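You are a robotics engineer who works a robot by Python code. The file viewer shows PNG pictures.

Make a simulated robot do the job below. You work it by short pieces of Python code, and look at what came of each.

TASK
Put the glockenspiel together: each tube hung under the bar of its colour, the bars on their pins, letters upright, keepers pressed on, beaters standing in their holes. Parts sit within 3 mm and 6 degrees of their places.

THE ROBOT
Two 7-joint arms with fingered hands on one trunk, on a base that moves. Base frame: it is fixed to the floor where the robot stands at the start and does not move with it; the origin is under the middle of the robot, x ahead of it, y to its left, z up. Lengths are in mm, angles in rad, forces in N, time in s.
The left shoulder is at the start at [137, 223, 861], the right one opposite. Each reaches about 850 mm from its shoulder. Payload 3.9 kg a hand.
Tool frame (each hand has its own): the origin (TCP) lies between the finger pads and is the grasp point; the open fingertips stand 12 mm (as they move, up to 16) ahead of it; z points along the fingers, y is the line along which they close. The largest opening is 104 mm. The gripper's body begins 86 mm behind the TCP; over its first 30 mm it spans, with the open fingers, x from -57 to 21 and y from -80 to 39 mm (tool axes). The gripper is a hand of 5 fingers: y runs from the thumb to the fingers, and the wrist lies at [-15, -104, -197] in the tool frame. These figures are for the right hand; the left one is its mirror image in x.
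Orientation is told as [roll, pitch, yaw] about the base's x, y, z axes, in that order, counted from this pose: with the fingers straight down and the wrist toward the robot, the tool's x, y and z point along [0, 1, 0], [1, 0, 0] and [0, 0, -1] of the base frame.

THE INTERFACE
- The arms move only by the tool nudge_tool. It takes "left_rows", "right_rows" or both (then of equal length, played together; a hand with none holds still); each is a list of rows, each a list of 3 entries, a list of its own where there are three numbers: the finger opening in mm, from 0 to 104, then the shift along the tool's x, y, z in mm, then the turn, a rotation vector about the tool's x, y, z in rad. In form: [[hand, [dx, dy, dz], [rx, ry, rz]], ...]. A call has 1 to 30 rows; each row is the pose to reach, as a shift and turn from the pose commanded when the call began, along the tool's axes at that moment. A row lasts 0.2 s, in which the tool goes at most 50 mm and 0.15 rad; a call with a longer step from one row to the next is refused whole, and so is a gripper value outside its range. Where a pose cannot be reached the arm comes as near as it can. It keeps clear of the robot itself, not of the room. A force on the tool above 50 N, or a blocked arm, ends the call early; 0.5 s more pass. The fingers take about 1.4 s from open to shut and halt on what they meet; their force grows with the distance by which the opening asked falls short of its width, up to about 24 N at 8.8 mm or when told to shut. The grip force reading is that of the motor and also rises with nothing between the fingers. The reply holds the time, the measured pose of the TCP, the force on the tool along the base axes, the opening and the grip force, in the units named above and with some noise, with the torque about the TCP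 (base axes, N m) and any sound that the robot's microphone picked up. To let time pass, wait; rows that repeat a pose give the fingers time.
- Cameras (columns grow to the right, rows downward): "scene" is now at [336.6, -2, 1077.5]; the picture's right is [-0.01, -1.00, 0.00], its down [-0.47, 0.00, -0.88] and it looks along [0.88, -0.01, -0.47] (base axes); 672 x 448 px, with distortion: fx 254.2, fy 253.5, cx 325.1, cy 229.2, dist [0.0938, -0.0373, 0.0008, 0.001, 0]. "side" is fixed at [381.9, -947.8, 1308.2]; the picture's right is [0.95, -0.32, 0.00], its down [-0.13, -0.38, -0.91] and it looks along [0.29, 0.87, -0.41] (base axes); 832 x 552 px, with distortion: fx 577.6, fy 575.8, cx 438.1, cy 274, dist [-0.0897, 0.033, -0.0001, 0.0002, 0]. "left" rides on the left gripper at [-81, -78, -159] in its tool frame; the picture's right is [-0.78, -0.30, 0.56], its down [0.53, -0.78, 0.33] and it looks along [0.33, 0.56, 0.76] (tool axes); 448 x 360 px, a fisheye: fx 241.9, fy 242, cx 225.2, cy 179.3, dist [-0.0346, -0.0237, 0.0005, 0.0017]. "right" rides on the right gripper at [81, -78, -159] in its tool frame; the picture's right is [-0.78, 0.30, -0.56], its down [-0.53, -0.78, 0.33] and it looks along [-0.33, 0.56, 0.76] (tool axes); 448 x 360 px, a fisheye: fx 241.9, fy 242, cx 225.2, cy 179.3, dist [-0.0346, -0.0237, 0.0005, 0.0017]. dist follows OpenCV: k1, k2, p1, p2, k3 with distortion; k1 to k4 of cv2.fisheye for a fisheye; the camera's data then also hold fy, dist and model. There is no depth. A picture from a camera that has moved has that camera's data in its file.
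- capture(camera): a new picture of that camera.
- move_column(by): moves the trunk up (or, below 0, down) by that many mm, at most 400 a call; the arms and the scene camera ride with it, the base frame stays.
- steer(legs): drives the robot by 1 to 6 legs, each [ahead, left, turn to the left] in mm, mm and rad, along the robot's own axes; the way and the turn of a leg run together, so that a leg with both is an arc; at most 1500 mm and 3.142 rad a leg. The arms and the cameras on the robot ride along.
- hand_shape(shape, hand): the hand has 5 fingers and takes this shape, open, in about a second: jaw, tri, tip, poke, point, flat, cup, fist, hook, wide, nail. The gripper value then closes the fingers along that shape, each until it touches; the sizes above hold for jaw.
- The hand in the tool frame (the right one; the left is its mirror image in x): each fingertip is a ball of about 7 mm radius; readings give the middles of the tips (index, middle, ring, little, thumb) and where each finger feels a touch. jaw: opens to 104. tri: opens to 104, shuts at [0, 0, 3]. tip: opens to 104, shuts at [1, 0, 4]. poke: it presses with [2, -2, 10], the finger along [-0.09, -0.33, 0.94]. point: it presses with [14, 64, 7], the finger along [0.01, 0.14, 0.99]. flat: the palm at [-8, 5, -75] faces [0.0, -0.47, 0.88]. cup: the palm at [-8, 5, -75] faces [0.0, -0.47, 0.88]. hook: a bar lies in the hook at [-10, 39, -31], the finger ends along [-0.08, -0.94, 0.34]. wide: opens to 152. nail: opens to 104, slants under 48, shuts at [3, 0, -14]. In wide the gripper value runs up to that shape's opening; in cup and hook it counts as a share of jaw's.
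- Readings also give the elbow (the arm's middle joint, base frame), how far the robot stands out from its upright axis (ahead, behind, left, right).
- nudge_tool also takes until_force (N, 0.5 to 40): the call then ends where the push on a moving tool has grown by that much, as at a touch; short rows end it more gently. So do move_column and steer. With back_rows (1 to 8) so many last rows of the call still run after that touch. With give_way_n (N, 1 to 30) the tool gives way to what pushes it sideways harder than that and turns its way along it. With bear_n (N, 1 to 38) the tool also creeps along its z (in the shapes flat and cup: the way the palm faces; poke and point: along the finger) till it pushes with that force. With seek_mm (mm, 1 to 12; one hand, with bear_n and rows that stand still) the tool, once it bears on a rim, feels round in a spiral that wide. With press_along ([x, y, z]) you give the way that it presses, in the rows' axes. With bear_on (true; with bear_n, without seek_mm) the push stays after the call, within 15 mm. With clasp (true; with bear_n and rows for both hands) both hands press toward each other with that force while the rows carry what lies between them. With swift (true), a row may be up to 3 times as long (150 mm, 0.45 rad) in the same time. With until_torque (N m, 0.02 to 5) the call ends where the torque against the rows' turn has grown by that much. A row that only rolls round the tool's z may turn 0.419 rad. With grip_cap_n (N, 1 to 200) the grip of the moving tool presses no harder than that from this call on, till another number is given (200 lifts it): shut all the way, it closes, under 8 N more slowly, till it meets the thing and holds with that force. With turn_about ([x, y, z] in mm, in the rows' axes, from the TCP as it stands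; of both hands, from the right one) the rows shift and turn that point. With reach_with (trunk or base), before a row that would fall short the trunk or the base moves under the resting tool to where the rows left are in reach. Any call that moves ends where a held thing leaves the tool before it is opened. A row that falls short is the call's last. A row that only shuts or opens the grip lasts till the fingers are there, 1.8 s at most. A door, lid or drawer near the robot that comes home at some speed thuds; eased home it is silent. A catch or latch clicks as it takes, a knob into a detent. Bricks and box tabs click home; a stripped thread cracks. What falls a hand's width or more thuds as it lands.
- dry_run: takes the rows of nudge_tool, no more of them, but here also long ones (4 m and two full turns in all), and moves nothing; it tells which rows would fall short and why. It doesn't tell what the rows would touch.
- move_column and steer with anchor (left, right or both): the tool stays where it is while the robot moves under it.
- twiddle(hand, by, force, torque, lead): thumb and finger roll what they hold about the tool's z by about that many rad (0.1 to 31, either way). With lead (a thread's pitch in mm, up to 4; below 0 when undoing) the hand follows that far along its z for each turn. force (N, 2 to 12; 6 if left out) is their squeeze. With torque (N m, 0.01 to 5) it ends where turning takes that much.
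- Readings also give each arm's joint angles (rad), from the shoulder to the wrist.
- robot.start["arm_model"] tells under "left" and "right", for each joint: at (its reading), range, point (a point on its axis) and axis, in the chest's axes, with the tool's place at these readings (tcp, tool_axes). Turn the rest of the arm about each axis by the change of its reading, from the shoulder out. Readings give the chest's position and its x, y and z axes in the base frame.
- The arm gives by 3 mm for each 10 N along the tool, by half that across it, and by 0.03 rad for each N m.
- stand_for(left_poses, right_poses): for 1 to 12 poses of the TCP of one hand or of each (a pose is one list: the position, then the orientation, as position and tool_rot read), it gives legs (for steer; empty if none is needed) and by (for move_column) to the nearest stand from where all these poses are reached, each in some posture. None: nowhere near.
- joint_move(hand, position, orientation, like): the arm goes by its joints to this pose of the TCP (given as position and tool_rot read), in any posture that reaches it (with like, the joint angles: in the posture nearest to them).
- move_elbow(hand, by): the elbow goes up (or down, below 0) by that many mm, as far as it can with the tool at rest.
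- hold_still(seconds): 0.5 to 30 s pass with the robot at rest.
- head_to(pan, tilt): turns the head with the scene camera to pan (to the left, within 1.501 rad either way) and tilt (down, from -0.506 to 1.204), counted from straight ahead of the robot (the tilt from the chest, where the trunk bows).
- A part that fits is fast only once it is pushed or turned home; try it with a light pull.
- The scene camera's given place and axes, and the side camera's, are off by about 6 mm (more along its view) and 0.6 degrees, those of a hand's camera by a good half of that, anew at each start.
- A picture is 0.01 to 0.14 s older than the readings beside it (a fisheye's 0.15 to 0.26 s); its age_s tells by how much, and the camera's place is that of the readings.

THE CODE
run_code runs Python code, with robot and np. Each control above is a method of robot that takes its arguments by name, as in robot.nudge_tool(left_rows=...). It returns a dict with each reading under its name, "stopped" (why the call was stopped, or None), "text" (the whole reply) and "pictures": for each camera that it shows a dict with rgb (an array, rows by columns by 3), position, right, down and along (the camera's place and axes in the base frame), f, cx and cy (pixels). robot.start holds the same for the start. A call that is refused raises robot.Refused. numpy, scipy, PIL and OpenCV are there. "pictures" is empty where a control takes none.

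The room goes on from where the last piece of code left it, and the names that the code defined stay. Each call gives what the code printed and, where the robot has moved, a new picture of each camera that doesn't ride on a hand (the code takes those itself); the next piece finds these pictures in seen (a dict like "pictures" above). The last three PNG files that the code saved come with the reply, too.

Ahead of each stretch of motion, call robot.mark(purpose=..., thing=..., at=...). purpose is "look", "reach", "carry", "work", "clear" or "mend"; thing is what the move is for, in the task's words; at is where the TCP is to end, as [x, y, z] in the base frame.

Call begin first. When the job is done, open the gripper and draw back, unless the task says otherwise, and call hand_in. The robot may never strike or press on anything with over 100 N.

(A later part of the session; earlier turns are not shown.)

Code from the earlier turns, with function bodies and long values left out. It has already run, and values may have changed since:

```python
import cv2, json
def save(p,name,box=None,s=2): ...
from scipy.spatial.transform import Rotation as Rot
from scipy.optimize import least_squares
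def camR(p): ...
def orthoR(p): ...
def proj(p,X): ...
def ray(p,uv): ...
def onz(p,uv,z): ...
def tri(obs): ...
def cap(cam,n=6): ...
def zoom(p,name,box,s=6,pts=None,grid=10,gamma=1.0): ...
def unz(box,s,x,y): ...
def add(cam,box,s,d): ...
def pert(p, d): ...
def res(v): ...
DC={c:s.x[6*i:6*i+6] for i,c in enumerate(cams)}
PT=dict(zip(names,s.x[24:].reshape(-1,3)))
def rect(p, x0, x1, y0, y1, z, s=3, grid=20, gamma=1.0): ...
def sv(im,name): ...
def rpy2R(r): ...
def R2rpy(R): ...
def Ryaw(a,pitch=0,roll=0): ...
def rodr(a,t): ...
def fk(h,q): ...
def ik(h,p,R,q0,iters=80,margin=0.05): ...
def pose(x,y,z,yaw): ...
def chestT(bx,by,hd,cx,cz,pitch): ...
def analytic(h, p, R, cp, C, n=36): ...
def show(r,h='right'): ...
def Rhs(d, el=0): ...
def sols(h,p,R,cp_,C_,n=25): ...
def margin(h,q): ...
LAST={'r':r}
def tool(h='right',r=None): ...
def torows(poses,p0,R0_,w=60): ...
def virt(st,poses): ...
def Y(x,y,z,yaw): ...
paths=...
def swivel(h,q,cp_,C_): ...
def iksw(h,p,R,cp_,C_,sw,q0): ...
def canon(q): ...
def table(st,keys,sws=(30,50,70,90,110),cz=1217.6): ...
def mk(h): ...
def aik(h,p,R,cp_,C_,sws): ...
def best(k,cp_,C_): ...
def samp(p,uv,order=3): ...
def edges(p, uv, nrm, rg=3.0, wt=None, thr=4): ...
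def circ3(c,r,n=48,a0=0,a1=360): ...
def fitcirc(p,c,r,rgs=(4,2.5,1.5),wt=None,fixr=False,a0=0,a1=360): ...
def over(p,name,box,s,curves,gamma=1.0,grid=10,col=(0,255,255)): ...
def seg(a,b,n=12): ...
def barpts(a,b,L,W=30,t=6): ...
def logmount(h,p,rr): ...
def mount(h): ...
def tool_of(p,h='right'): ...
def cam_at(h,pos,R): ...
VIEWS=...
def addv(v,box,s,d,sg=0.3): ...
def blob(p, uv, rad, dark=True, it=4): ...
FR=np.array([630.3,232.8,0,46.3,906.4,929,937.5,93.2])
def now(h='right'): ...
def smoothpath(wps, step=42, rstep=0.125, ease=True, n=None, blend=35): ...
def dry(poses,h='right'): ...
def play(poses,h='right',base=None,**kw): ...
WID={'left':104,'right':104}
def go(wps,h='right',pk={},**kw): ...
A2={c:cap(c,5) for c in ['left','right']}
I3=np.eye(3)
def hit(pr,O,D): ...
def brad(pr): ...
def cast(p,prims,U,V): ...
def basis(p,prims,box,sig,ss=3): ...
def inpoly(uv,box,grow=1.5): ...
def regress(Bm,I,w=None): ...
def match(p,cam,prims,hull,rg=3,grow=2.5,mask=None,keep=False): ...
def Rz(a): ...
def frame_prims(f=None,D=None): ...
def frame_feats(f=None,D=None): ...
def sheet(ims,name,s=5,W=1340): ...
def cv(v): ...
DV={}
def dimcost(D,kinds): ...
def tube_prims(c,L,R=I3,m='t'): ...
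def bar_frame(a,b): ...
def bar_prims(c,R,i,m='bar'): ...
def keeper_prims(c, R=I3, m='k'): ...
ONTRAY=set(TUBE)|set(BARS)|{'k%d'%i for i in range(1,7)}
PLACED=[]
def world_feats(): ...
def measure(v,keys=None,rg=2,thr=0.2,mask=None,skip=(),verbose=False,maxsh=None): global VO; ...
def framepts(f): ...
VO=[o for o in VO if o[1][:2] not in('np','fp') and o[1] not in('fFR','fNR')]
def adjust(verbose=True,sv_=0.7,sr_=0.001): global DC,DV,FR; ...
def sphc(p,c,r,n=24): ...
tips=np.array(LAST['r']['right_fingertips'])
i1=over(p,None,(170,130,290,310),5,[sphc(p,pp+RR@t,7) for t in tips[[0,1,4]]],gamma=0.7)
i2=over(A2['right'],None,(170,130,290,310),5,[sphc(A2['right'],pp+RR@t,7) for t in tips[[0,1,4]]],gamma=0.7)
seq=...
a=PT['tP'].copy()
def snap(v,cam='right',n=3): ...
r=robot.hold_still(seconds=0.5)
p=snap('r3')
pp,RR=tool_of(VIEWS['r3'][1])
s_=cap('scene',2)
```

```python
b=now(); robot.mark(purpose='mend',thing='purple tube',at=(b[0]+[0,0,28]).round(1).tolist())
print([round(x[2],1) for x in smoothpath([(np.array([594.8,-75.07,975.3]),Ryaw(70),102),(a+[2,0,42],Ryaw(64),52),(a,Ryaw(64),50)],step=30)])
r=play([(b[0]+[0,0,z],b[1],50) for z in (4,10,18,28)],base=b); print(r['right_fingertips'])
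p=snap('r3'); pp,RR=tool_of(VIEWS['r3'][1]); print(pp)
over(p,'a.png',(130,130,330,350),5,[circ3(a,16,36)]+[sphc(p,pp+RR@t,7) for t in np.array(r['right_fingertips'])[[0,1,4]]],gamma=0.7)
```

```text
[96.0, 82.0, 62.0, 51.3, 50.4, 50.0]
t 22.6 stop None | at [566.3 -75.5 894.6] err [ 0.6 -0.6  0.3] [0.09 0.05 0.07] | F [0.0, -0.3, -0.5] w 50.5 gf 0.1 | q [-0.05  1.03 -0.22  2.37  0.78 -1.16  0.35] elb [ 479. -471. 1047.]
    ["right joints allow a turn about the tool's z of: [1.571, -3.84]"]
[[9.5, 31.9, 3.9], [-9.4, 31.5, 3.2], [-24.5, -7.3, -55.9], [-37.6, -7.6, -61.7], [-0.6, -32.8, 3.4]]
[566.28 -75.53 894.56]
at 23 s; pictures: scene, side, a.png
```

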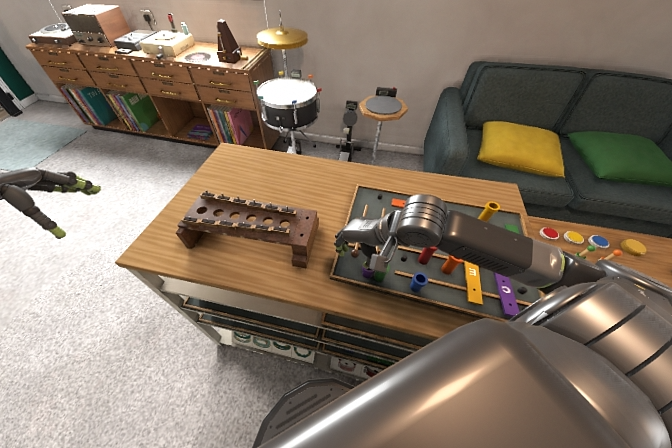

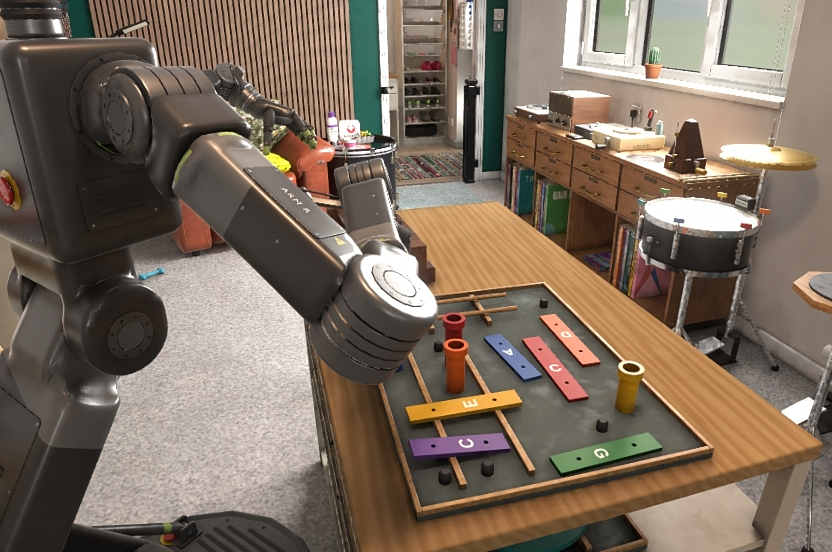

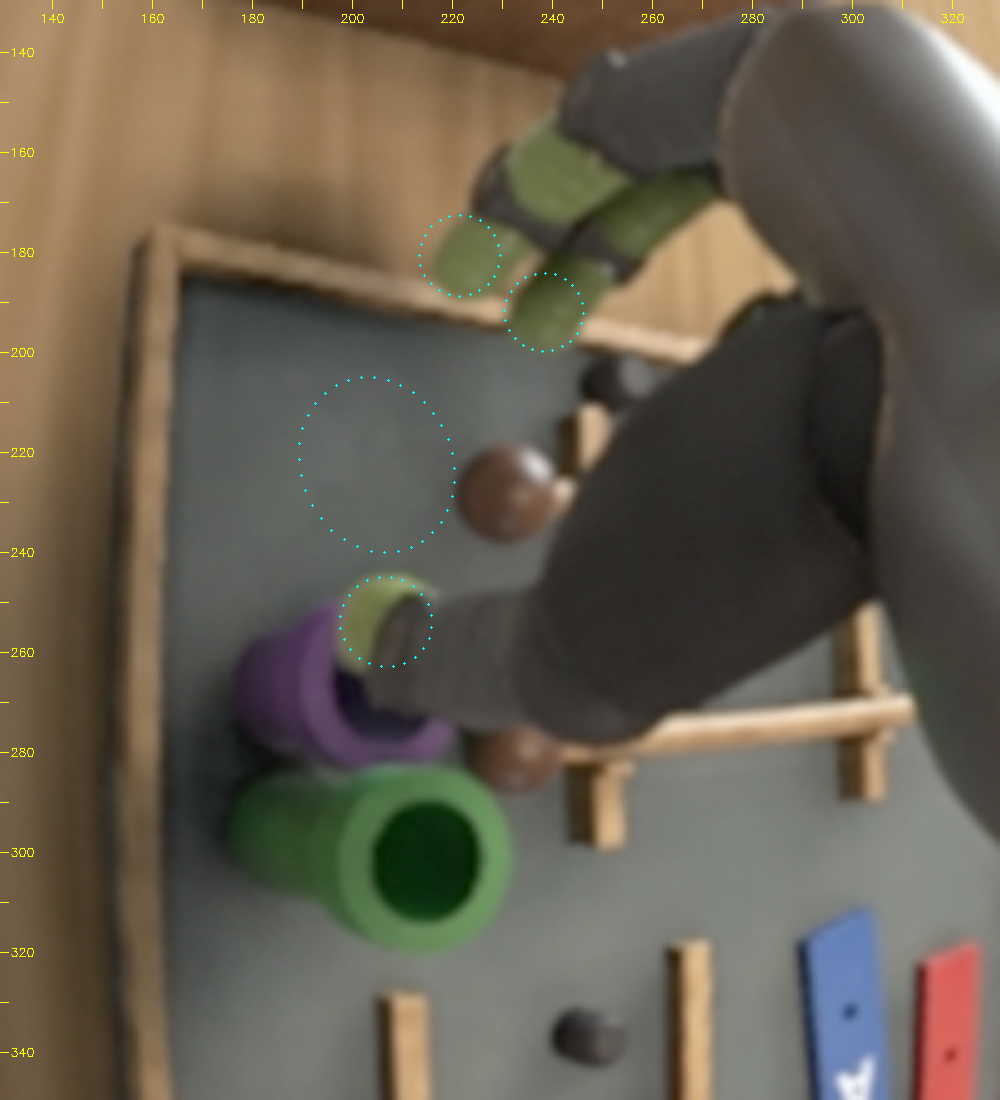

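```python
def handmask(p,pp,RR,tips,shape='tri'):
    # rough outline of the own hand in the right picture
    M=np.zeros((360,448),np.uint8); uv=proj(p,np.array([pp+RR@t for t in np.array(tips)]))
    for i in(0,1): 
        cv2.line(M,tuple(np.round(uv[i]).astype(int).tolist()),(int(uv[i][0])+22,min(int(uv[i][1])-14,168) if i==0 else min(int(uv[i][1])-12,182)),1,22)
        cv2.line(M,(int(uv[i][0])+22,min(int(uv[i][1])-14,168) if i==0 else min(int(uv[i][1])-12,182)),(280,146+14*i),1,32)
    t=uv[4]; cv2.line(M,tuple(np.round(t).astype(int).tolist()),(int(t[0])+14,int(t[1])+8),1,25); cv2.line(M,(int(t[0])+14,int(t[1])+8),(int(t[0])+45,int(t[1])+8),1,32)
    cv2.fillPoly(M,[np.array([(270,128),(310,126),(448,205),(448,360),(335,360),(335,305),(303,255),(265,280),(232,280),(232,240),(250,210),(283,185),(270,160)])],1)
    return M>0
mask=handmask(p,pp,RR,r['right_fingertips'])
c=onz(p,[[206,265]],868.3)[0]; print(c)
def fit_tube(p,cam,c,L,mask,others=[],R=I3):
    c=np.array(c,float)
    for it in range(2):
        m=match(p,cam,tube_prims(c,L,R)+others,np.vstack([circ3(c,16,16),circ3(c-[0,0,10],16,16)]),rg=3 if it==0 else 0,mask=mask,keep=True)
        if m is None: return None
        c=onz(p,proj(p,c)+m[0],c[2])[0]
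    return c,m[1],m[2]
g=fit_tube(p,'right',PT['tG'],54,mask); print(g[:2],PT['tG'])
print(fitcirc(p,c,16,(3,2,1),fixr=True,a0=170,a1=330),fitcirc(p,c,10.8,(3,2,1),fixr=True,a0=170,a1=300))
s_=snap('s3','scene'); c2=fitcirc(p,c,16,(3,2,1),fixr=True,a0=170,a1=330)[0]
i1=over(p,None,(160,220,260,330),6,[circ3(c2,16,36),circ3(c2,10.8,24),circ3(c2-[0,0,40],12,24),circ3(g[0],16,36)],gamma=0.6)
i2=over(s_,None,(345,245,400,300),12,[circ3(c2,16,36),circ3(c2-[0,0,40],12,24),circ3(g[0],16,36)],gamma=0.6)
sv(np.hstack([i1,i2]),'a.png')
```

```text
[ 564.29 -113.68  868.3 ]
(array([ 562.05, -145.62,  882.15]), np.float64(0.03647220034596498)) [ 562.7  -146.43  882.15]
(array([ 564.54, -115.15,  868.3 ]), 16, np.float64(0.17215948347627907)) (array([ 565.1 , -114.73,  868.3 ]), 10.8, np.float64(0.12539442132498074))
at 23 s; pictures: a.png
```

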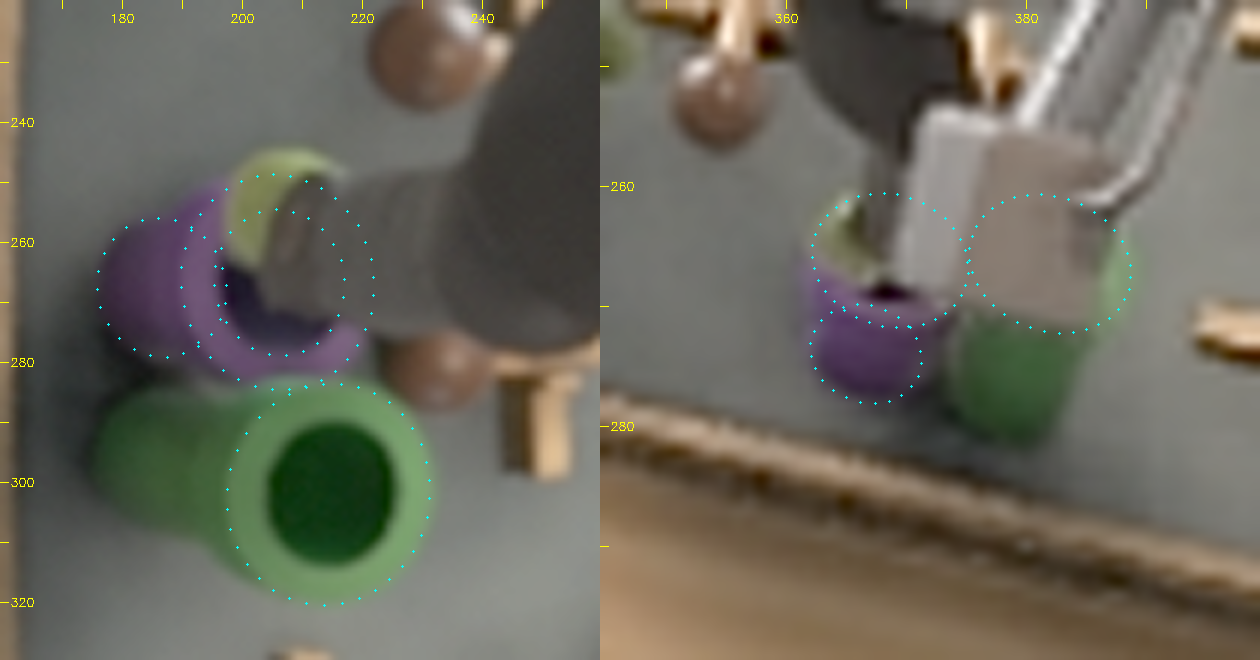

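```python
def go(wps,w,h='right',pk={},**kw):
    b=now(h); poses=smoothpath([(b[0],b[1],w)]+[(np.array(x[0],float),x[1],w) for x in wps],**pk); assert len(poses)<=30,len(poses)
    poses=[(p,R,w) for p,R,_ in poses]; WID[h]=w; return play(poses,h,b,**kw)
PT['tP']=np.array([564.8,-115,868.3]); VO=[o for o in VO if o[1]!='tP']
a=np.array([562.1,-145.8,882.6]); robot.mark(purpose='reach',thing='green tube',at=a.round(1).tolist())
r=go([([565,-90,908],Ryaw(67)),(a+[0,3,27],Ryaw(75)),(a,Ryaw(75))],50,pk=dict(step=22,blend=14))
print(r['right_fingertips'])
p=snap('r4'); pp,RR=tool_of(VIEWS['r4'][1]); mask=handmask(p,pp,RR,r['right_fingertips'])
g=fit_tube(p,'right',PT['tG'],54,mask); print(g[:2],RR.T@(g[0]-pp))
over(p,'a.png',(160,150,290,290),5,[circ3(g[0],16,36)]+[sphc(p,pp+RR@t,7) for t in np.array(r['right_fingertips'])[[0,1,4]]],gamma=0.7)
```

```text
t 24.3 stop None | at [ 560.6 -146.3  883.5] err [-1.5 -0.5  0.9] [-0.   0.1 -0.2] | F [-0.8, 0.0, 0.3] w 50.5 gf 0.0 | q [-0.64  1.17  0.29  2.34  1.1  -0.87 -0.06] elb [ 439. -533. 1107.]
    ["right joints allow a turn about the tool's z of: [0.524, -3.665]"]
[[9.5, 31.9, 3.9], [-9.4, 31.5, 3.2], [-24.5, -7.3, -55.9], [-37.6, -7.6, -61.7], [-0.6, -32.8, 3.4]]
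(array([ 560.48, -148.43,  882.15]), np.float64(0.1265165175621397)) [-0.41 -2.13  1.38]
at 24 s; pictures: scene, side, a.png
```

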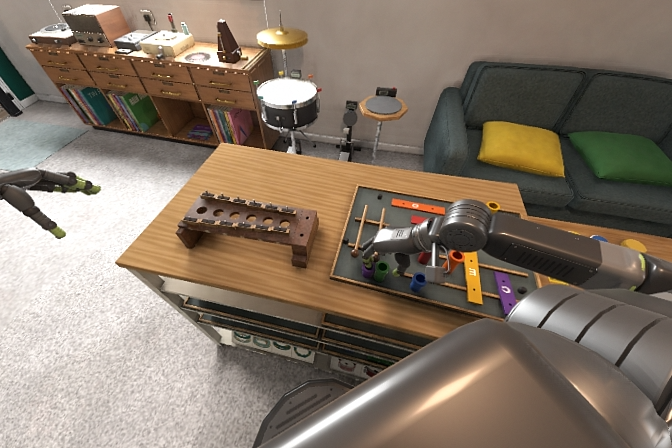

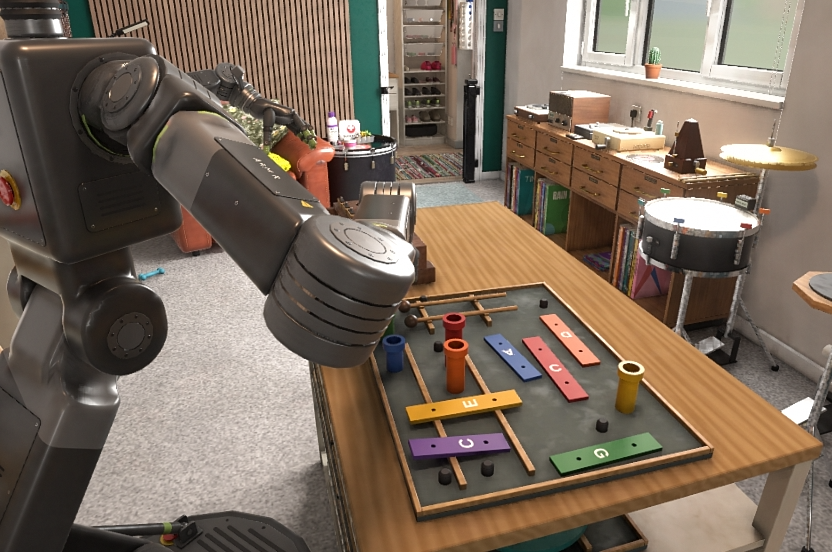

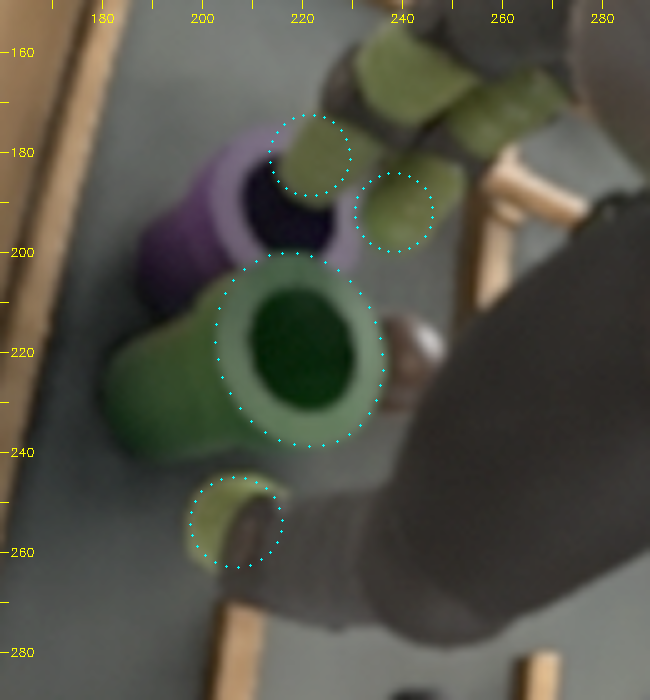

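```python
p=snap('r4'); pp,RR=tool_of(VIEWS['r4'][1]); print(pp)
g=fit_tube(p,'right',PT['tG'],54,mask); print(g[:2],RR.T@(g[0]-pp))
for dz in(-6,-4,-2,0,2,4):
    m=fit_tube(p,'right',g[0]+dz*(p['position']-g[0])/(p['position']-g[0])[2],54,mask); print(dz,m[:2])
print(measure('r4',mask=mask,verbose=True,rg=3,skip=('tP',)).keys())
zoom(p,'a.png',(0,0,448,360),2.5,grid=20,pts=proj(p,np.array(list(PT.values()))))
```

```text
[ 560.64 -146.27  883.53]
(array([ 560.48, -148.43,  882.15]), np.float64(0.12634639692792476)) [-0.41 -2.13  1.38]
-6 (array([ 564.17, -146.43,  876.15]), np.float64(0.10361878764343938))
-4 (array([ 562.95, -147.11,  878.15]), np.float64(0.10536318320218416))
-2 (array([ 561.72, -147.78,  880.15]), np.float64(0.11613076457930081))
0 (array([ 560.48, -148.44,  882.15]), np.float64(0.12441585836764281))
2 (array([ 559.21, -149.08,  884.15]), np.float64(0.1481851176582311))
4 (array([ 557.95, -149.75,  886.15]), np.float64(0.16809858710900782))
r4 f1(-2.0,1.5|0.07) h2(-1.5,1.6|0.08) f2(-2.3,1.7|0.09) h3(-1.7,1.8|0.04) h4(-1.6,1.9|0.02) n4(-1.3,1.9|0.05) f4(-2.2,2.5|0.09) h5(-1.8,2.2|0.04) n5(-1.6,1.9|0.04) f5(-2.4,2.3|0.04) h6(-2.2,2.1|0.04) n6(-2.0,2.1|0.03) f6(-2.2,1.7|0.02) bhN(-1.6,2.8|0.02) bhF(-2.4,1.8|0.02) tB(-1.7,-0.6|0.07) tG(-2.5,1.5|0.05) A1(-2.3,-0.6|0.01) k3(-2.2,0.1|0.02)
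dict_keys(['f1', 'h2', 'f2', 'h3', 'h4', 'n4', 'f4', 'h5', 'n5', 'f5', 'h6', 'n6', 'f6', 'bhN', 'bhF', 'tB', 'tG', 'A1', 'k3'])
at 24 s; pictures: a.png
```

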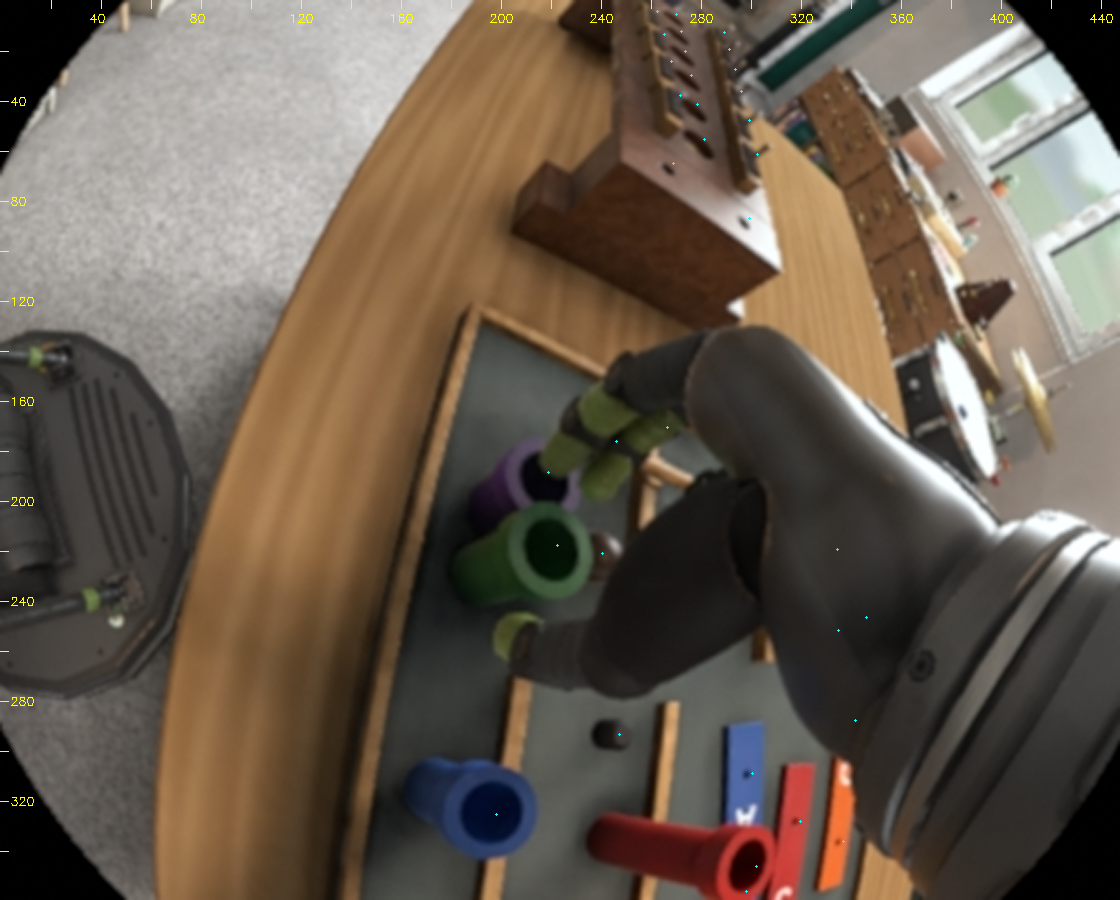

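```python
VO=[o for o in VO if o[0]!='r4']
b=now(); a=np.array([562.3,-146,882.2]); robot.mark(purpose='reach',thing='green tube',at=a.round(1).tolist())
r=play([(a,b[1],50),(a,b[1],0)],base=b,grip_cap_n=8); print(r['right_fingertips'],r['right_moment'])
p=snap('r4'); pp,RR=tool_of(VIEWS['r4'][1]); mask=handmask(p,pp,RR,r['right_fingertips'])
measure('r4',mask=mask,verbose=True,rg=3,skip=('tP','tG'))
g=fit_tube(p,'right',PT['tG'],54,mask); print(g[:2],RR.T@(g[0]-pp))
over(p,'a.png',(160,150,290,290),5,[circ3(g[0],16,36),circ3(g[0]-[0,0,54],12,36)]+[sphc(p,pp+RR@t,7) for t in np.array(r['right_fingertips'])[[0,1,4]]],gamma=0.7)
```

```text
t 25.9 stop None | at [ 563.9 -146.2  883.1] err [ 1.6 -0.2  0.9] [-0.05 -0.02  0.05] | F [0.1, -0.5, 1.7] w 28.2 gf 6.0 | q [-0.64  1.18  0.28  2.34  1.1  -0.86 -0.06] elb [ 439. -530. 1111.]
    ['right_touch: [[5.8, 15.2, 4.4], [-5.6, 13.9, 4.3], -, -, [-0.7, -16.0, 2.7]]', "right joints allow a turn about the tool's z of: [0.698, -3.665]"]
[[8.4, 20.3, 3.7], [-8.5, 17.9, 4.3], [-24.8, -7.2, -57.7], [-35.8, -8.0, -63.4], [-0.6, -21.4, 2.9]] [0.01, -0.04, 0.02]
r4 f1(-0.7,1.1|0.15) h2(0.0,0.9|0.09) f2(-0.4,0.4|0.07) h3(-0.1,0.9|0.04) h4(-0.2,0.8|0.04) n4(0.2,0.7|0.03) f4(-0.8,1.5|0.12) h5(0.4,1.5|0.04) n5(0.2,0.9|0.03) f5(-0.7,1.5|0.06) h6(-0.0,1.3|0.03) n6(-0.1,0.8|0.06) f6(-0.3,0.8|0.03) bhN(0.4,1.4|0.01) bhF(0.0,1.0|0.02) tB(2.0,0.4|0.06) R1(0.2,0.7|0.02) A1(0.4,-0.3|0.00) k3(0.6,0.3|0.02)
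(array([ 562.99, -148.74,  882.15]), np.float64(0.09644099651092797)) [ 0.26 -2.69  0.97]
at 26 s; pictures: scene, side, a.png
```

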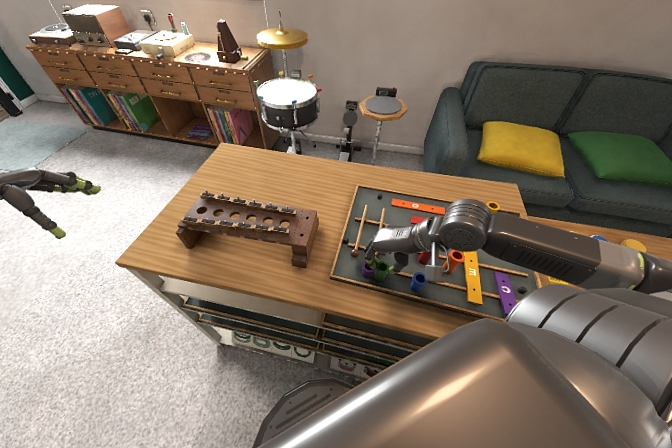

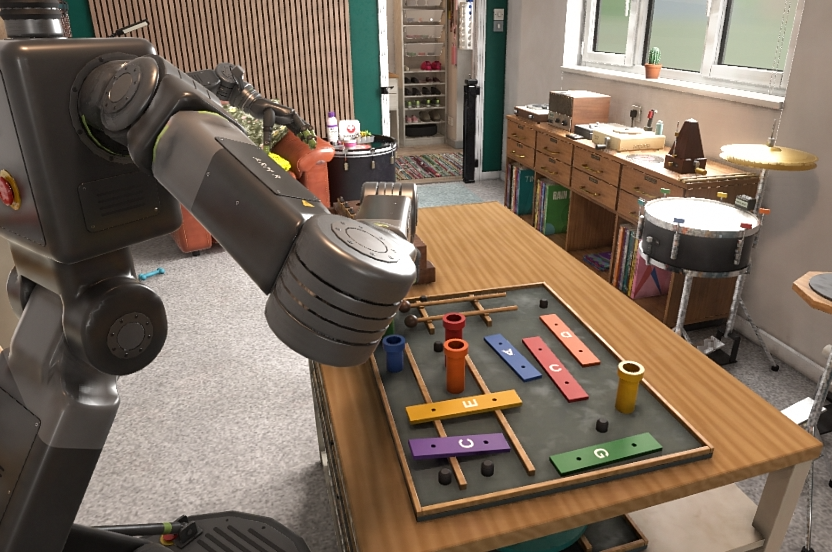

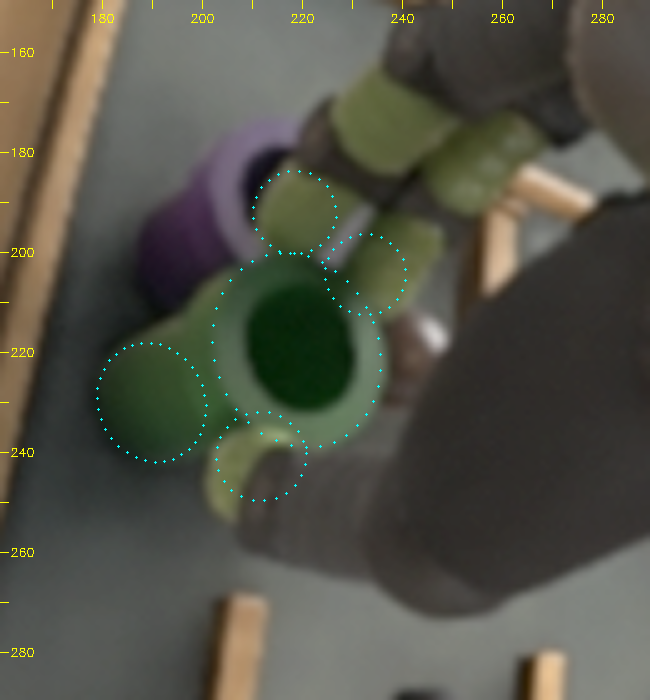

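```python
CMD={'right':(np.array([562.6,-146,882.4]),now()[1]),'left':now('left')}
def play(poses,h='right',base=None,quiet=False,**kw):
    p0,R_=base or CMD[h]
    r=robot.nudge_tool(**{h+'_rows':torows(poses,p0,R_)},**kw); LAST['r']=r
    pa,Ra=now(h); pr=tool(h,r)[0]
    special=r['stopped'] or any(k in kw for k in('bear_n','until_force','seek_mm','give_way_n'))
    CMD[h]=((pa+pr)/2,Ra) if special else (np.array(poses[-1][0],float),poses[-1][1])
    er=np.degrees(Rot.from_matrix(Ra@poses[-1][1].T).as_rotvec()); WID[h]=poses[-1][2]
    print('t %.1f'%r['clock'],'stop',r['stopped'],'| at',((pa+pr)/2).round(1),'cam-aim',(pa-poses[-1][0]).round(1),'tcp-aim',(pr-poses[-1][0]).round(1),er.round(2),'| F',r[h+'_force'],r.get(h+'_mean force',''),'w',r[h+'_grip_width'],'gf',r[h+'_grip_force'],'| q',np.round(r[h+'_joint angles'],2),'elb',np.round(r[h+'_elbow']))
    known=('clock','left','right_','right joints','trunk','robot x','stands','chest','head')
    ex=[l for l in r['text'].split('\n') if not l.startswith(known) or 'touch' in l]
    if ex: print('   ',ex)
    return r
def plan(wps,w,b,**pk):
    return [(p,R,w) for p,R,_ in smoothpath([(b[0],b[1],w)]+[(np.array(x[0],float),x[1],w) for x in wps],**pk)]
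def go(wps,w,h='right',pk={},**kw):
    poses=plan(wps,w,CMD[h],**pk); assert len(poses)<=30,len(poses); return play(poses,h,**kw)
NV=[10]
def localize(v,mask=None,skip=(),keys=None,verbose=True,sp=1.2,sr=0.0015):
    c,p0=VIEWS[v]; DV[v]=np.zeros(6)
    for it,(rg,ms) in enumerate(((3,3.3),(1,1.0))):
        measure(v,keys=keys,mask=mask,rg=rg,skip=skip,thr=0.13,maxsh=ms); os_=[o for o in VO if o[0]==v]
        if not os_: print(v,'no features'); return
        X=np.array([PT[o[1]] for o in os_]);U=np.array([o[2] for o in os_]);S_=np.array([o[3] for o in os_])[:,None]
        f=lambda d:np.r_[((proj(pert(p0,DC[c]+d),X)-U)/S_).ravel(),d/np.array([sp]*3+[sr]*3)]
        s=least_squares(f,DV[v],loss='cauchy',f_scale=2.,x_scale=[1,1,1,.003,.003,.003]); DV[v]=s.x
    e=proj(cv(v)[1],X)-U
    if verbose: print(v,c,len(os_),'feats, med %.2f px'%np.median(np.abs(e)),'shift',(orthoR(p0).T@DV[v][:3]).round(1),np.degrees(DV[v][3:]).round(2))
def vtool(v): return tool_of(pert(VIEWS[v][1],DV.get(v,np.zeros(6))),VIEWS[v][0])
def look(settle=True,left=False,skip=(),extra=None,upd=True):
    if settle: LAST['r']=robot.hold_still(seconds=0.5)
    NV[0]+=1; v='r%d'%NV[0]; p=snap(v); pp,RR=tool_of(VIEWS[v][1]); mask=handmask(p,pp,RR,LAST['r']['right_fingertips'])
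    if extra is not None:
        for hull in extra(pp,RR): mask|=inpoly(proj(p,hull),np.array([0,0,448,360]),3)
    localize(v,mask,skip); tv=vtool(v); print('tool seen',tv[0].round(2),'minus cmd',(tv[0]-CMD['right'][0]).round(2),np.degrees(Rot.from_matrix(tv[1]@CMD['right'][1].T).as_rotvec()).round(2))
    if upd: CMD['right']=tv
    LAST['v']=v; LAST['mask']=mask
    if left:
        vl='l%d'%NV[0]; pl=snap(vl,'left'); ml=np.zeros((360,448),bool)
        hulls=[np.array([tv[0]+tv[1]@[x,y,z] for x in(-25,22) for y in(-35,35) for z in(-60,10)]+[tv[0]+tv[1]@[x,y,z] for x in(-60,24) for y in(-70,70) for z in(-130,-45)])]+(extra(*tv) if extra else [])
        for hull in hulls: ml|=inpoly(proj(pl,hull),np.array([0,0,448,360]),2)
        localize(vl,ml,keys=set(framepts(FR))-set(skip)); LAST['vl']=vl
    return v
ONTRAY-={'tG','tP'}; VO=[o for o in VO if o[0]!='r4']
def tubehull(L): return lambda pp,RR:[np.array([pp+RR@x for x in np.vstack([circ3([0,0,0],17,12),circ3([0,0,10],17,12),circ3([0,0,L],13,12)])])]
h=PT['h4']; a=CMD['right'][0]; tgt=h+[0,0,54+8]; robot.mark(purpose='carry',thing='green tube',at=(h+[0,0,10]).round(1).tolist())
r=go([(a+[1,-1,55],Ryaw(75)),([592,-105,1000],Ryaw(75)),([630,h[1]-25,1005],Ryaw(75)),(tgt+[0,0,20],Ryaw(75)),(tgt,Ryaw(75))],0,pk=dict(blend=30))
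v=look(left=True,extra=tubehull(54)); print(LAST['r']['right_fingertips'])
p=cv(v)[1]; pp,RR=vtool(v); pl=cv(LAST['vl'])[1]
cur=[circ3(pp,16,30),circ3(pp-[0,0,54],12,30),circ3(h,13.3,30)]
sv(np.hstack([over(p,None,(150,170,260,280),6,cur,gamma=0.7),over(pl,None,(335,100,405,170),9,cur,gamma=0.7)[:630].repeat(1,0).tolist() and cv2.resize(over(pl,None,(335,100,405,170),9,cur,gamma=0.7),(660,660))]),'a.png')
```

```text
t 30.5 stop None | at [635.  213.5 963.2] cam-aim [ 4.6 -0.7 -1.7] tcp-aim [ 4.7 -0.5 -1.8] [-0.04 -0.02  0.23] | F [0.0, -0.7, 0.1]  w 27.0 gf 7.8 | q [ 0.96  0.32 -0.75  1.5   0.8  -1.37  0.1 ] elb [ 562. -166. 1045.]
    ['right_touch: [[5.3, 14.5, 3.6], [-6.1, 14.3, 2.7], -, -, [0.4, -15.6, 3.5]]']
r11 right 12 feats, med 0.10 px shift [-0.5  0.7  0.2] [ 0.01 -0.03 -0.04]
tool seen [634.49 214.09 963.42] minus cmd [ 4.16 -0.02 -1.57] [-0.07 -0.01  0.25]
l11 left 15 feats, med 0.11 px shift [-0.  -1.2  0.4] [0.02 0.09 0.05]
[[8.0, 20.2, 4.4], [-8.6, 17.8, 2.8], [-25.2, -4.6, -66.1], [-37.8, -5.6, -70.8], [-0.6, -21.4, 2.9]]
at 31 s; pictures: scene, side, a.png
```

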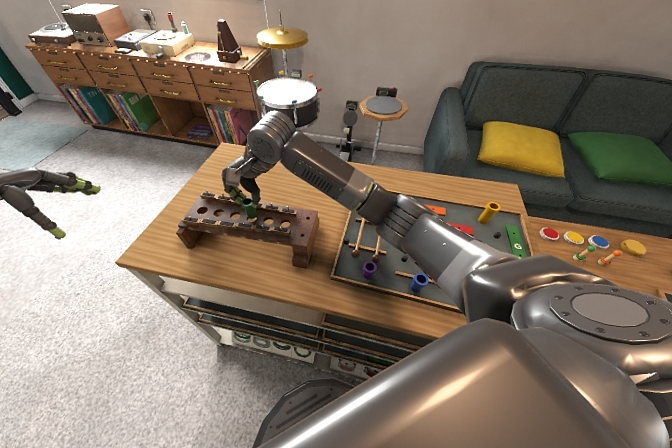

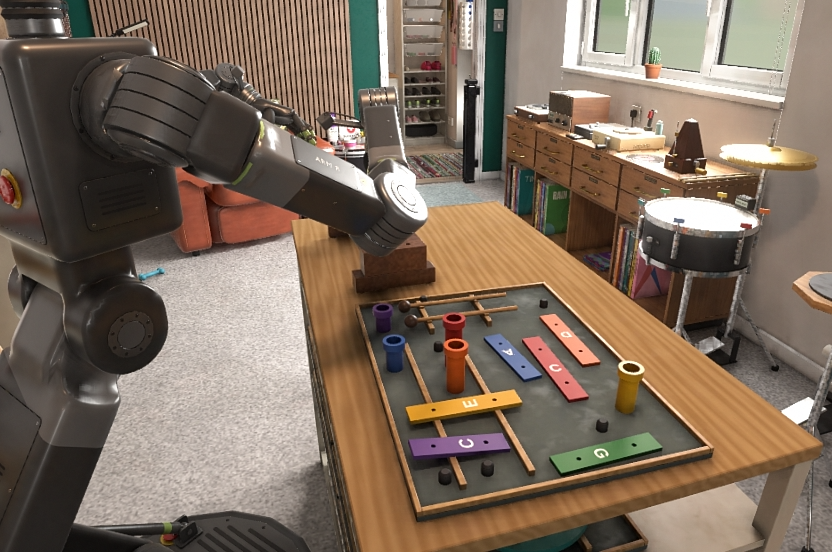

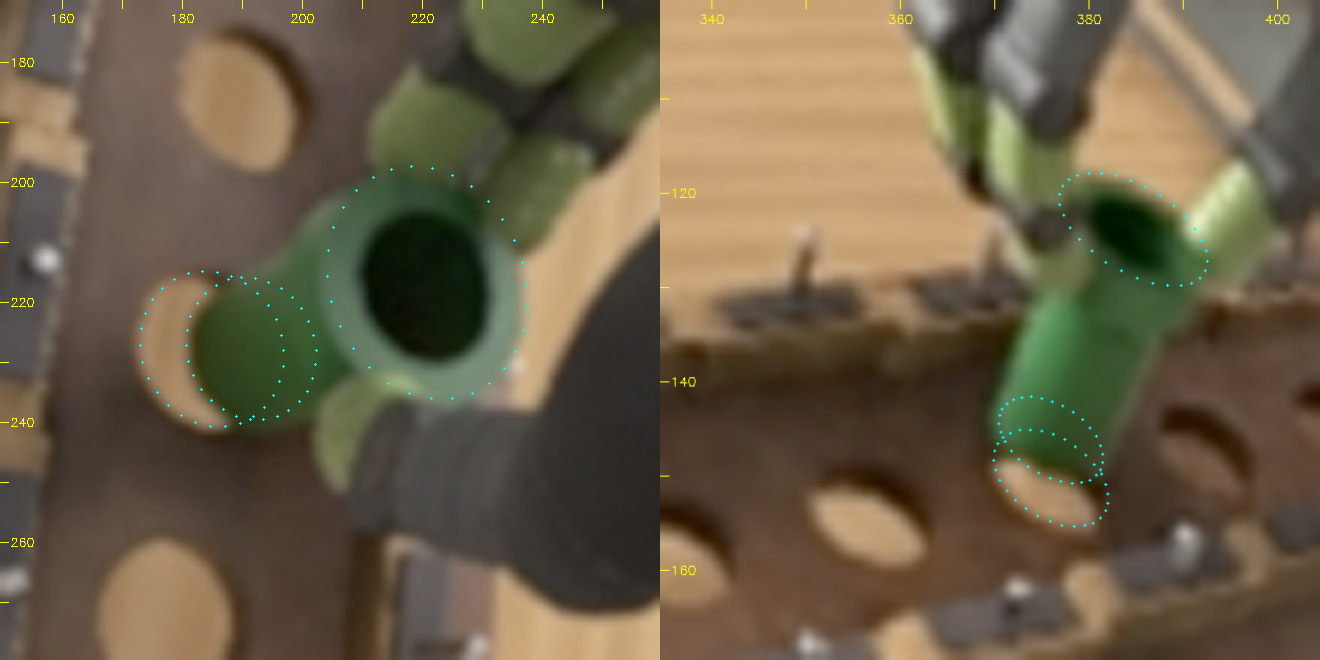

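```python
def tubeR(top,bot):
    z=(top-bot)/np.linalg.norm(top-bot); x=np.cross([0,1,0],z); x/=np.linalg.norm(x); return np.stack([x,np.cross(z,x),z],1)
def finger_prims(pp,RR,tips):
    return [dict(k='sph',m='fing%d'%i,o=pp+RR@np.array(tips[i]),r=7.) for i in(0,1,4)]
def fit_held_tube(L,views,pp,RR,top0=None,name='a.png'):
    top=pp+RR@[0,-1,0] if top0 is None else top0.copy(); bot=top+RR@[0,0,L]; zpri=top[2]; ims=[]
    for it in range(3):
        R=tubeR(top,bot); pr=tube_prims(top,L,R)+frame_prims()+PLACED+finger_prims(pp,RR,LAST['r']['right_fingertips']); obs=[]; ims=[]
        for v in views:
            c,p=cv(v)
            for nm,a,hull in(('top',top,top+circ3([0,0,0],11.5,16)@R.T),('bot',bot,np.vstack([bot+circ3([0,0,z],12,16)@R.T for z in(0,14)]))):
                if nm=='top': m=match(p,c,pr,hull,rg=2 if it==0 else 0,grow=1.5,keep=True)
                else:
                    # only the tube may shift: use a tube-against-anything colour edge
                    m=sil(p,c,top,bot,R,L)
                if m is not None: obs.append((p,nm,proj(p,a)[0]+m[0],0.15 if c=='right' else 0.25)); ims.append(m[2]) if len(m)>2 else 0
        def f(x):
            return np.r_[np.concatenate([(proj(p,x[:3] if nm=='top' else x[3:])[0]-uv)/s for p,nm,uv,s in obs]),(np.linalg.norm(x[:3]-x[3:])-L)/0.5,(x[2]-zpri)/1.5]
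        s=least_squares(f,np.r_[top,bot]); top,bot=s.x[:3],s.x[3:]
    print('top',top,'bot',bot,'in tool',RR.T@(top-pp),RR.T@(bot-pp),'res',s.fun.round(1))
    R=tubeR(top,bot); cur=[top+circ3([0,0,0],16,30)@R.T,top+circ3([0,0,0],10.8,20)@R.T,bot+circ3([0,0,0],12,30)@R.T]+[circ3(PT['h%d'%i],13.3,20) for i in range(1,7)]; out=[]
    for v in views:
        c,p=cv(v); u=proj(p,(top+bot)/2)[0].astype(int); hw=50 if c=='right' else 30
        out.append(over(p,None,(u[0]-hw,u[1]-hw,min(u[0]+hw,448),u[1]+hw),300//hw,cur,gamma=0.7))
    sv(np.hstack(out),name); return top,bot
def sil(p,c,top,bot,R,L):
    # silhouette of the tube's lower end: colour step from the tube's own colour
    d=bot-p['position']; d/=np.linalg.norm(d); ax=R[:,2]; e1=np.cross(d,ax); e1/=np.linalg.norm(e1); e2=np.cross(ax,e1); e2*=-np.sign(e2@d)
    an=np.radians(np.linspace(-85,85,15)); N=[np.cos(t)*e2+np.sin(t)*e1 for t in an]; X=[bot+12*n for n in N]; Xo=[bot+13*n-ax*0.0 for n in N]
    for z in np.linspace(2,min(22,L-22),7):
        for s_ in(-1,1): X.append(bot+ax*z+12*s_*e1); Xo.append(bot+ax*z+13*s_*e1)
    uv=proj(p,X); cen=proj(p,bot)[0]; n=proj(p,Xo)-uv
    t=np.gradient(uv[:15],axis=0); nn=np.stack([-t[:,1],t[:,0]],1); n[:15]=nn*np.sign(((uv[:15]-cen)*nn).sum(1))[:,None]
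    ta=proj(p,bot+ax*10)[0]-cen; nn=np.array([-ta[1],ta[0]]); n[15:]=nn*np.sign(n[15:]@nn)[:,None]
    n/=np.linalg.norm(n,axis=1)[:,None]; sh=np.zeros(2)
    for rg in(3,1.5):
        o,g=edges(p,uv+sh,n,rg); ok=g>0
        s=least_squares(lambda x:(n@x-o)[ok]*np.sqrt(np.minimum(g[ok],25)/25),[0,0],loss='cauchy',f_scale=0.3); sh=sh+s.x
    return sh,0
top,bot=fit_held_tube(54,[LAST['v'],LAST['vl']],pp,RR); print('hole',PT['h4'])
```

```text
top [634.57 213.45 962.06] bot [636.34 212.72 907.71] in tool [-0.24 -0.6   1.36] [-2.11 -0.8  55.72] res [ 0.1  0.1  0.7 -0.3 -0.1  0.8  1.7  1.2  0.8 -0.9]
hole [630.33 214.11 902.99]
at 31 s; pictures: a.png
```

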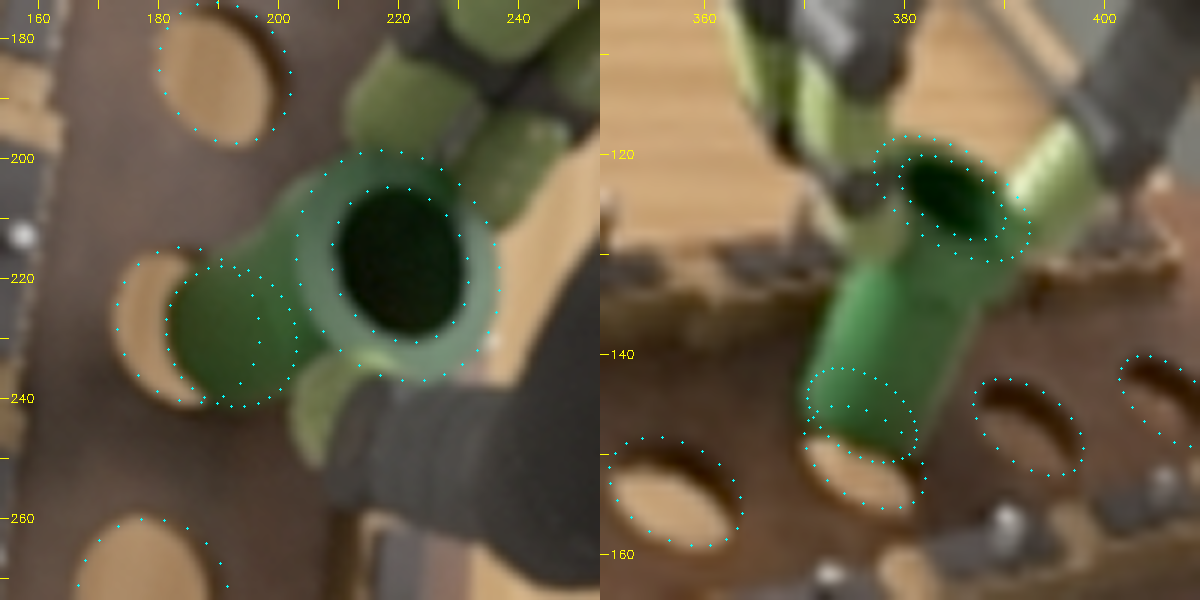

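```python
def align(a,b):
    a=a/np.linalg.norm(a);b=b/np.linalg.norm(b);c=np.cross(a,b);s=np.linalg.norm(c); return rodr(c/s,np.arctan2(s,a@b)) if s>1e-9 else np.eye(3)
def insert_tube(hk,top,bot,gap=0.3):
    pp,RR=CMD['right']; L=np.linalg.norm(top-bot); tl=RR.T@(top-pp); Rn=align(top-bot,np.array([0,0,1.]))@RR; h=PT[hk]
    at=lambda zb:(np.array([h[0],h[1],zb+L])-Rn@tl,Rn,0)
    z0=max(h[2]+3,bot[2]-3); ze=h[2]+10+gap-L
    zs=[z0,h[2]+0.5]+list(np.linspace(h[2]-4,ze,int(np.ceil((h[2]-4-ze)/9))+1))
    r=play([at(z) for z in zs],until_force=4); tp=CMD['right'][0]+CMD['right'][1]@tl; print('collar above deck %.1f'%(tp[2]-10-h[2]),tp[:2]-h[:2]); return r
r=insert_tube('h4',top,bot)
p=snap('tmp'); zoom(p,'a.png',(150,150,290,290),5,gamma=0.7)
```

```text
t 32.4 stop stopped in row 4 (right hand): the force on the tool changed by as much as was asked; the commanded pose now lies on the row's line, as far along as the tool got | at [629.2 216.4 957.4] cam-aim [-1.1  2.8 41.7] tcp-aim [-1.2  0.6 43.8] [-0.23 -0.1  -0.03] | F [-0.9, -0.3, 0.6]  w 26.9 gf 7.7 | q [ 0.94  0.32 -0.74  1.5   0.81 -1.36  0.1 ] elb [ 563. -165. 1042.]
    ['right_touch: [[5.8, 14.5, 3.3], [-6.2, 13.7, 3.4], -, -, [-0.4, -15.9, 2.9]]', "stopped in row 4 (right hand): the force on the tool changed by as much as was asked; the commanded pose now lies on the row's line, as far along as the tool got"]
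collar above deck 43.1 [-1.14  1.7 ]
at 32 s; pictures: scene, side, a.png
```

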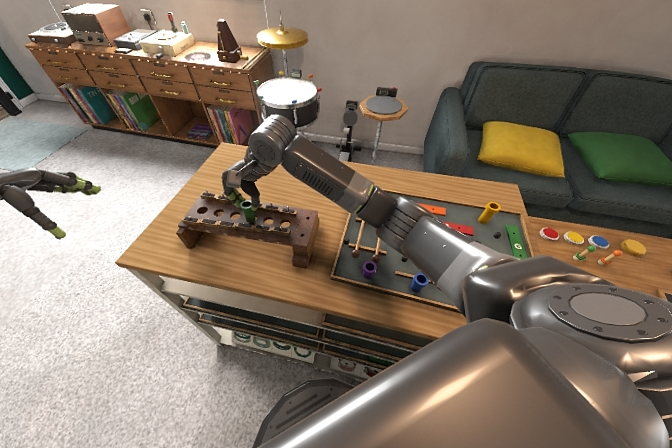

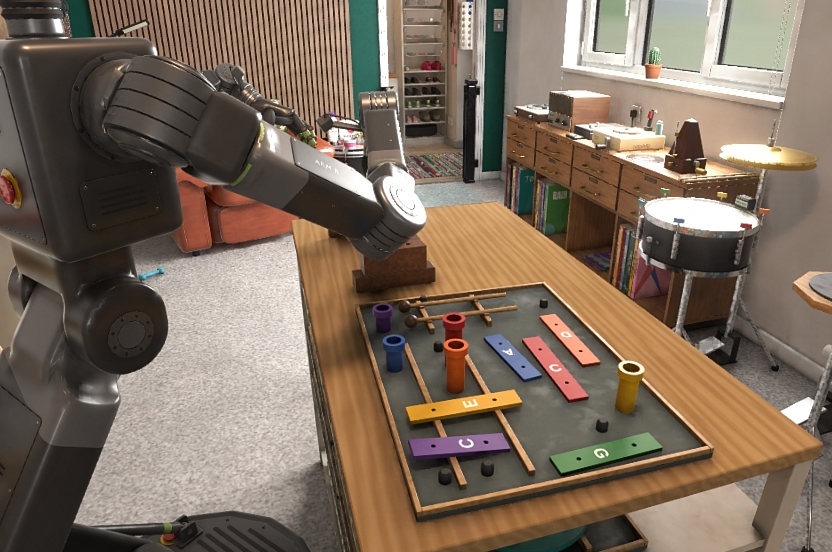

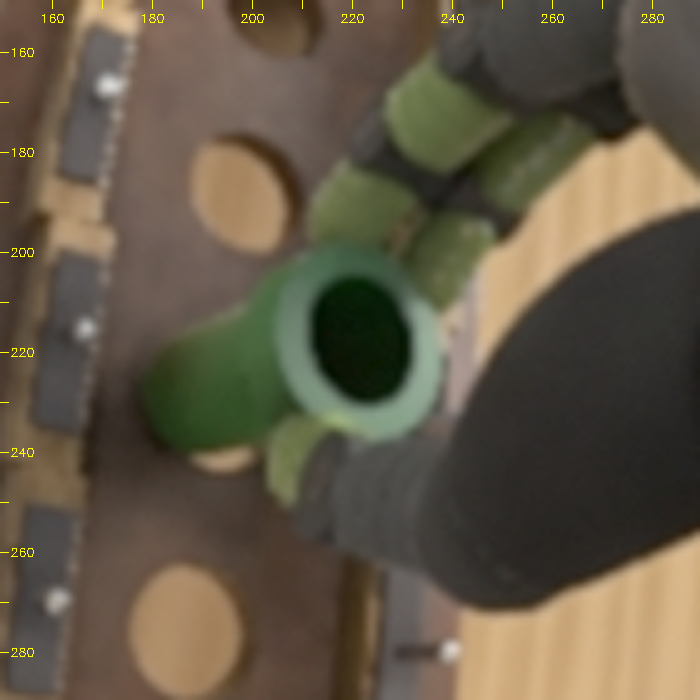

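```python
v=look(left=True,extra=tubehull(54)); pp,RR=vtool(v); print(LAST['r']['right_mean force'],LAST['r']['right_position'],tool_of(VIEWS[v][1])[0])
def fit_held_tube(L,views,pp,RR,top0=None,bot0=None,name='a.png',its=3):
    top=pp+RR@[0,-1,1] if top0 is None else top0.copy(); bot=top+RR@[0,0,L] if bot0 is None else bot0.copy(); zpri=top[2]
    for it in range(its):
        R=tubeR(top,bot); pr=tube_prims(top,L,R)+frame_prims()+PLACED+finger_prims(pp,RR,LAST['r']['right_fingertips']); obs=[]
        for v in views:
            c,p=cv(v)
            m=match(p,c,pr,top+circ3([0,0,0],11.5,16)@R.T,rg=2 if it==0 else 0,grow=1.5)
            if m is not None: obs.append((p,'top',proj(p,top)[0]+m[0],0.15 if c=='right' else 0.25))
            obs.append((p,'bot',proj(p,bot)[0]+sil(p,c,top,bot,R,L)[0],0.2 if c=='right' else 0.3))
        def f(x):
            return np.r_[np.concatenate([(proj(p,x[:3] if nm=='top' else x[3:])[0]-uv)/s for p,nm,uv,s in obs]),(np.linalg.norm(x[:3]-x[3:])-L)/0.5,(x[2]-zpri)/1.5]
        s=least_squares(f,np.r_[top,bot]); top,bot=s.x[:3],s.x[3:]
    print('top',top,'bot',bot,'in tool',RR.T@(top-pp),RR.T@(bot-pp),'res',s.fun.round(1))
    R=tubeR(top,bot); cur=[top+circ3([0,0,0],16,30)@R.T,top+circ3([0,0,0],10.8,20)@R.T,bot+circ3([0,0,0],12,30)@R.T]+[circ3(PT['h%d'%i],13.3,20) for i in range(1,7)]; out=[]
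    for v in views:
        c,p=cv(v); u=proj(p,(top+bot)/2)[0].astype(int); hw=50 if c=='right' else 30; u[0]=min(u[0],448-hw)
        out.append(over(p,None,(u[0]-hw,u[1]-hw,u[0]+hw,u[1]+hw),300//hw,cur,gamma=0.7))
    sv(np.hstack(out),name); return top,bot
top,bot=fit_held_tube(54,[LAST['v'],LAST['vl']],pp,RR,bot0=np.array([625,217,903.]),its=4); print('hole',PT['h4'])
```

```text
r12 right 12 feats, med 0.14 px shift [-1.1 -2.6  1.6] [-0.02  0.02  0.  ]
tool seen [628.25 214.65 958.08] minus cmd [-0.91 -1.78  0.67] [-0.01 -0.03 -0.03]
l12 left 14 feats, med 0.10 px shift [-0.2 -1.6  0.4] [0.03 0.08 0.05]
[0.08, -0.07, -0.18] [629.2, 215.1, 958.6] [629.26 217.36 956.45]
top [629.26 213.93 957.32] bot [624.87 213.91 902.75] in tool [-1.19 -0.44  0.72] [ 1.35 -1.59 55.4 ] res [ 0.3  0.2  0.2 -0.5 -0.4  2.3  1.6 -1.1  1.5  0.2]
hole [630.33 214.11 902.99]
at 33 s; pictures: scene, side, a.png
```

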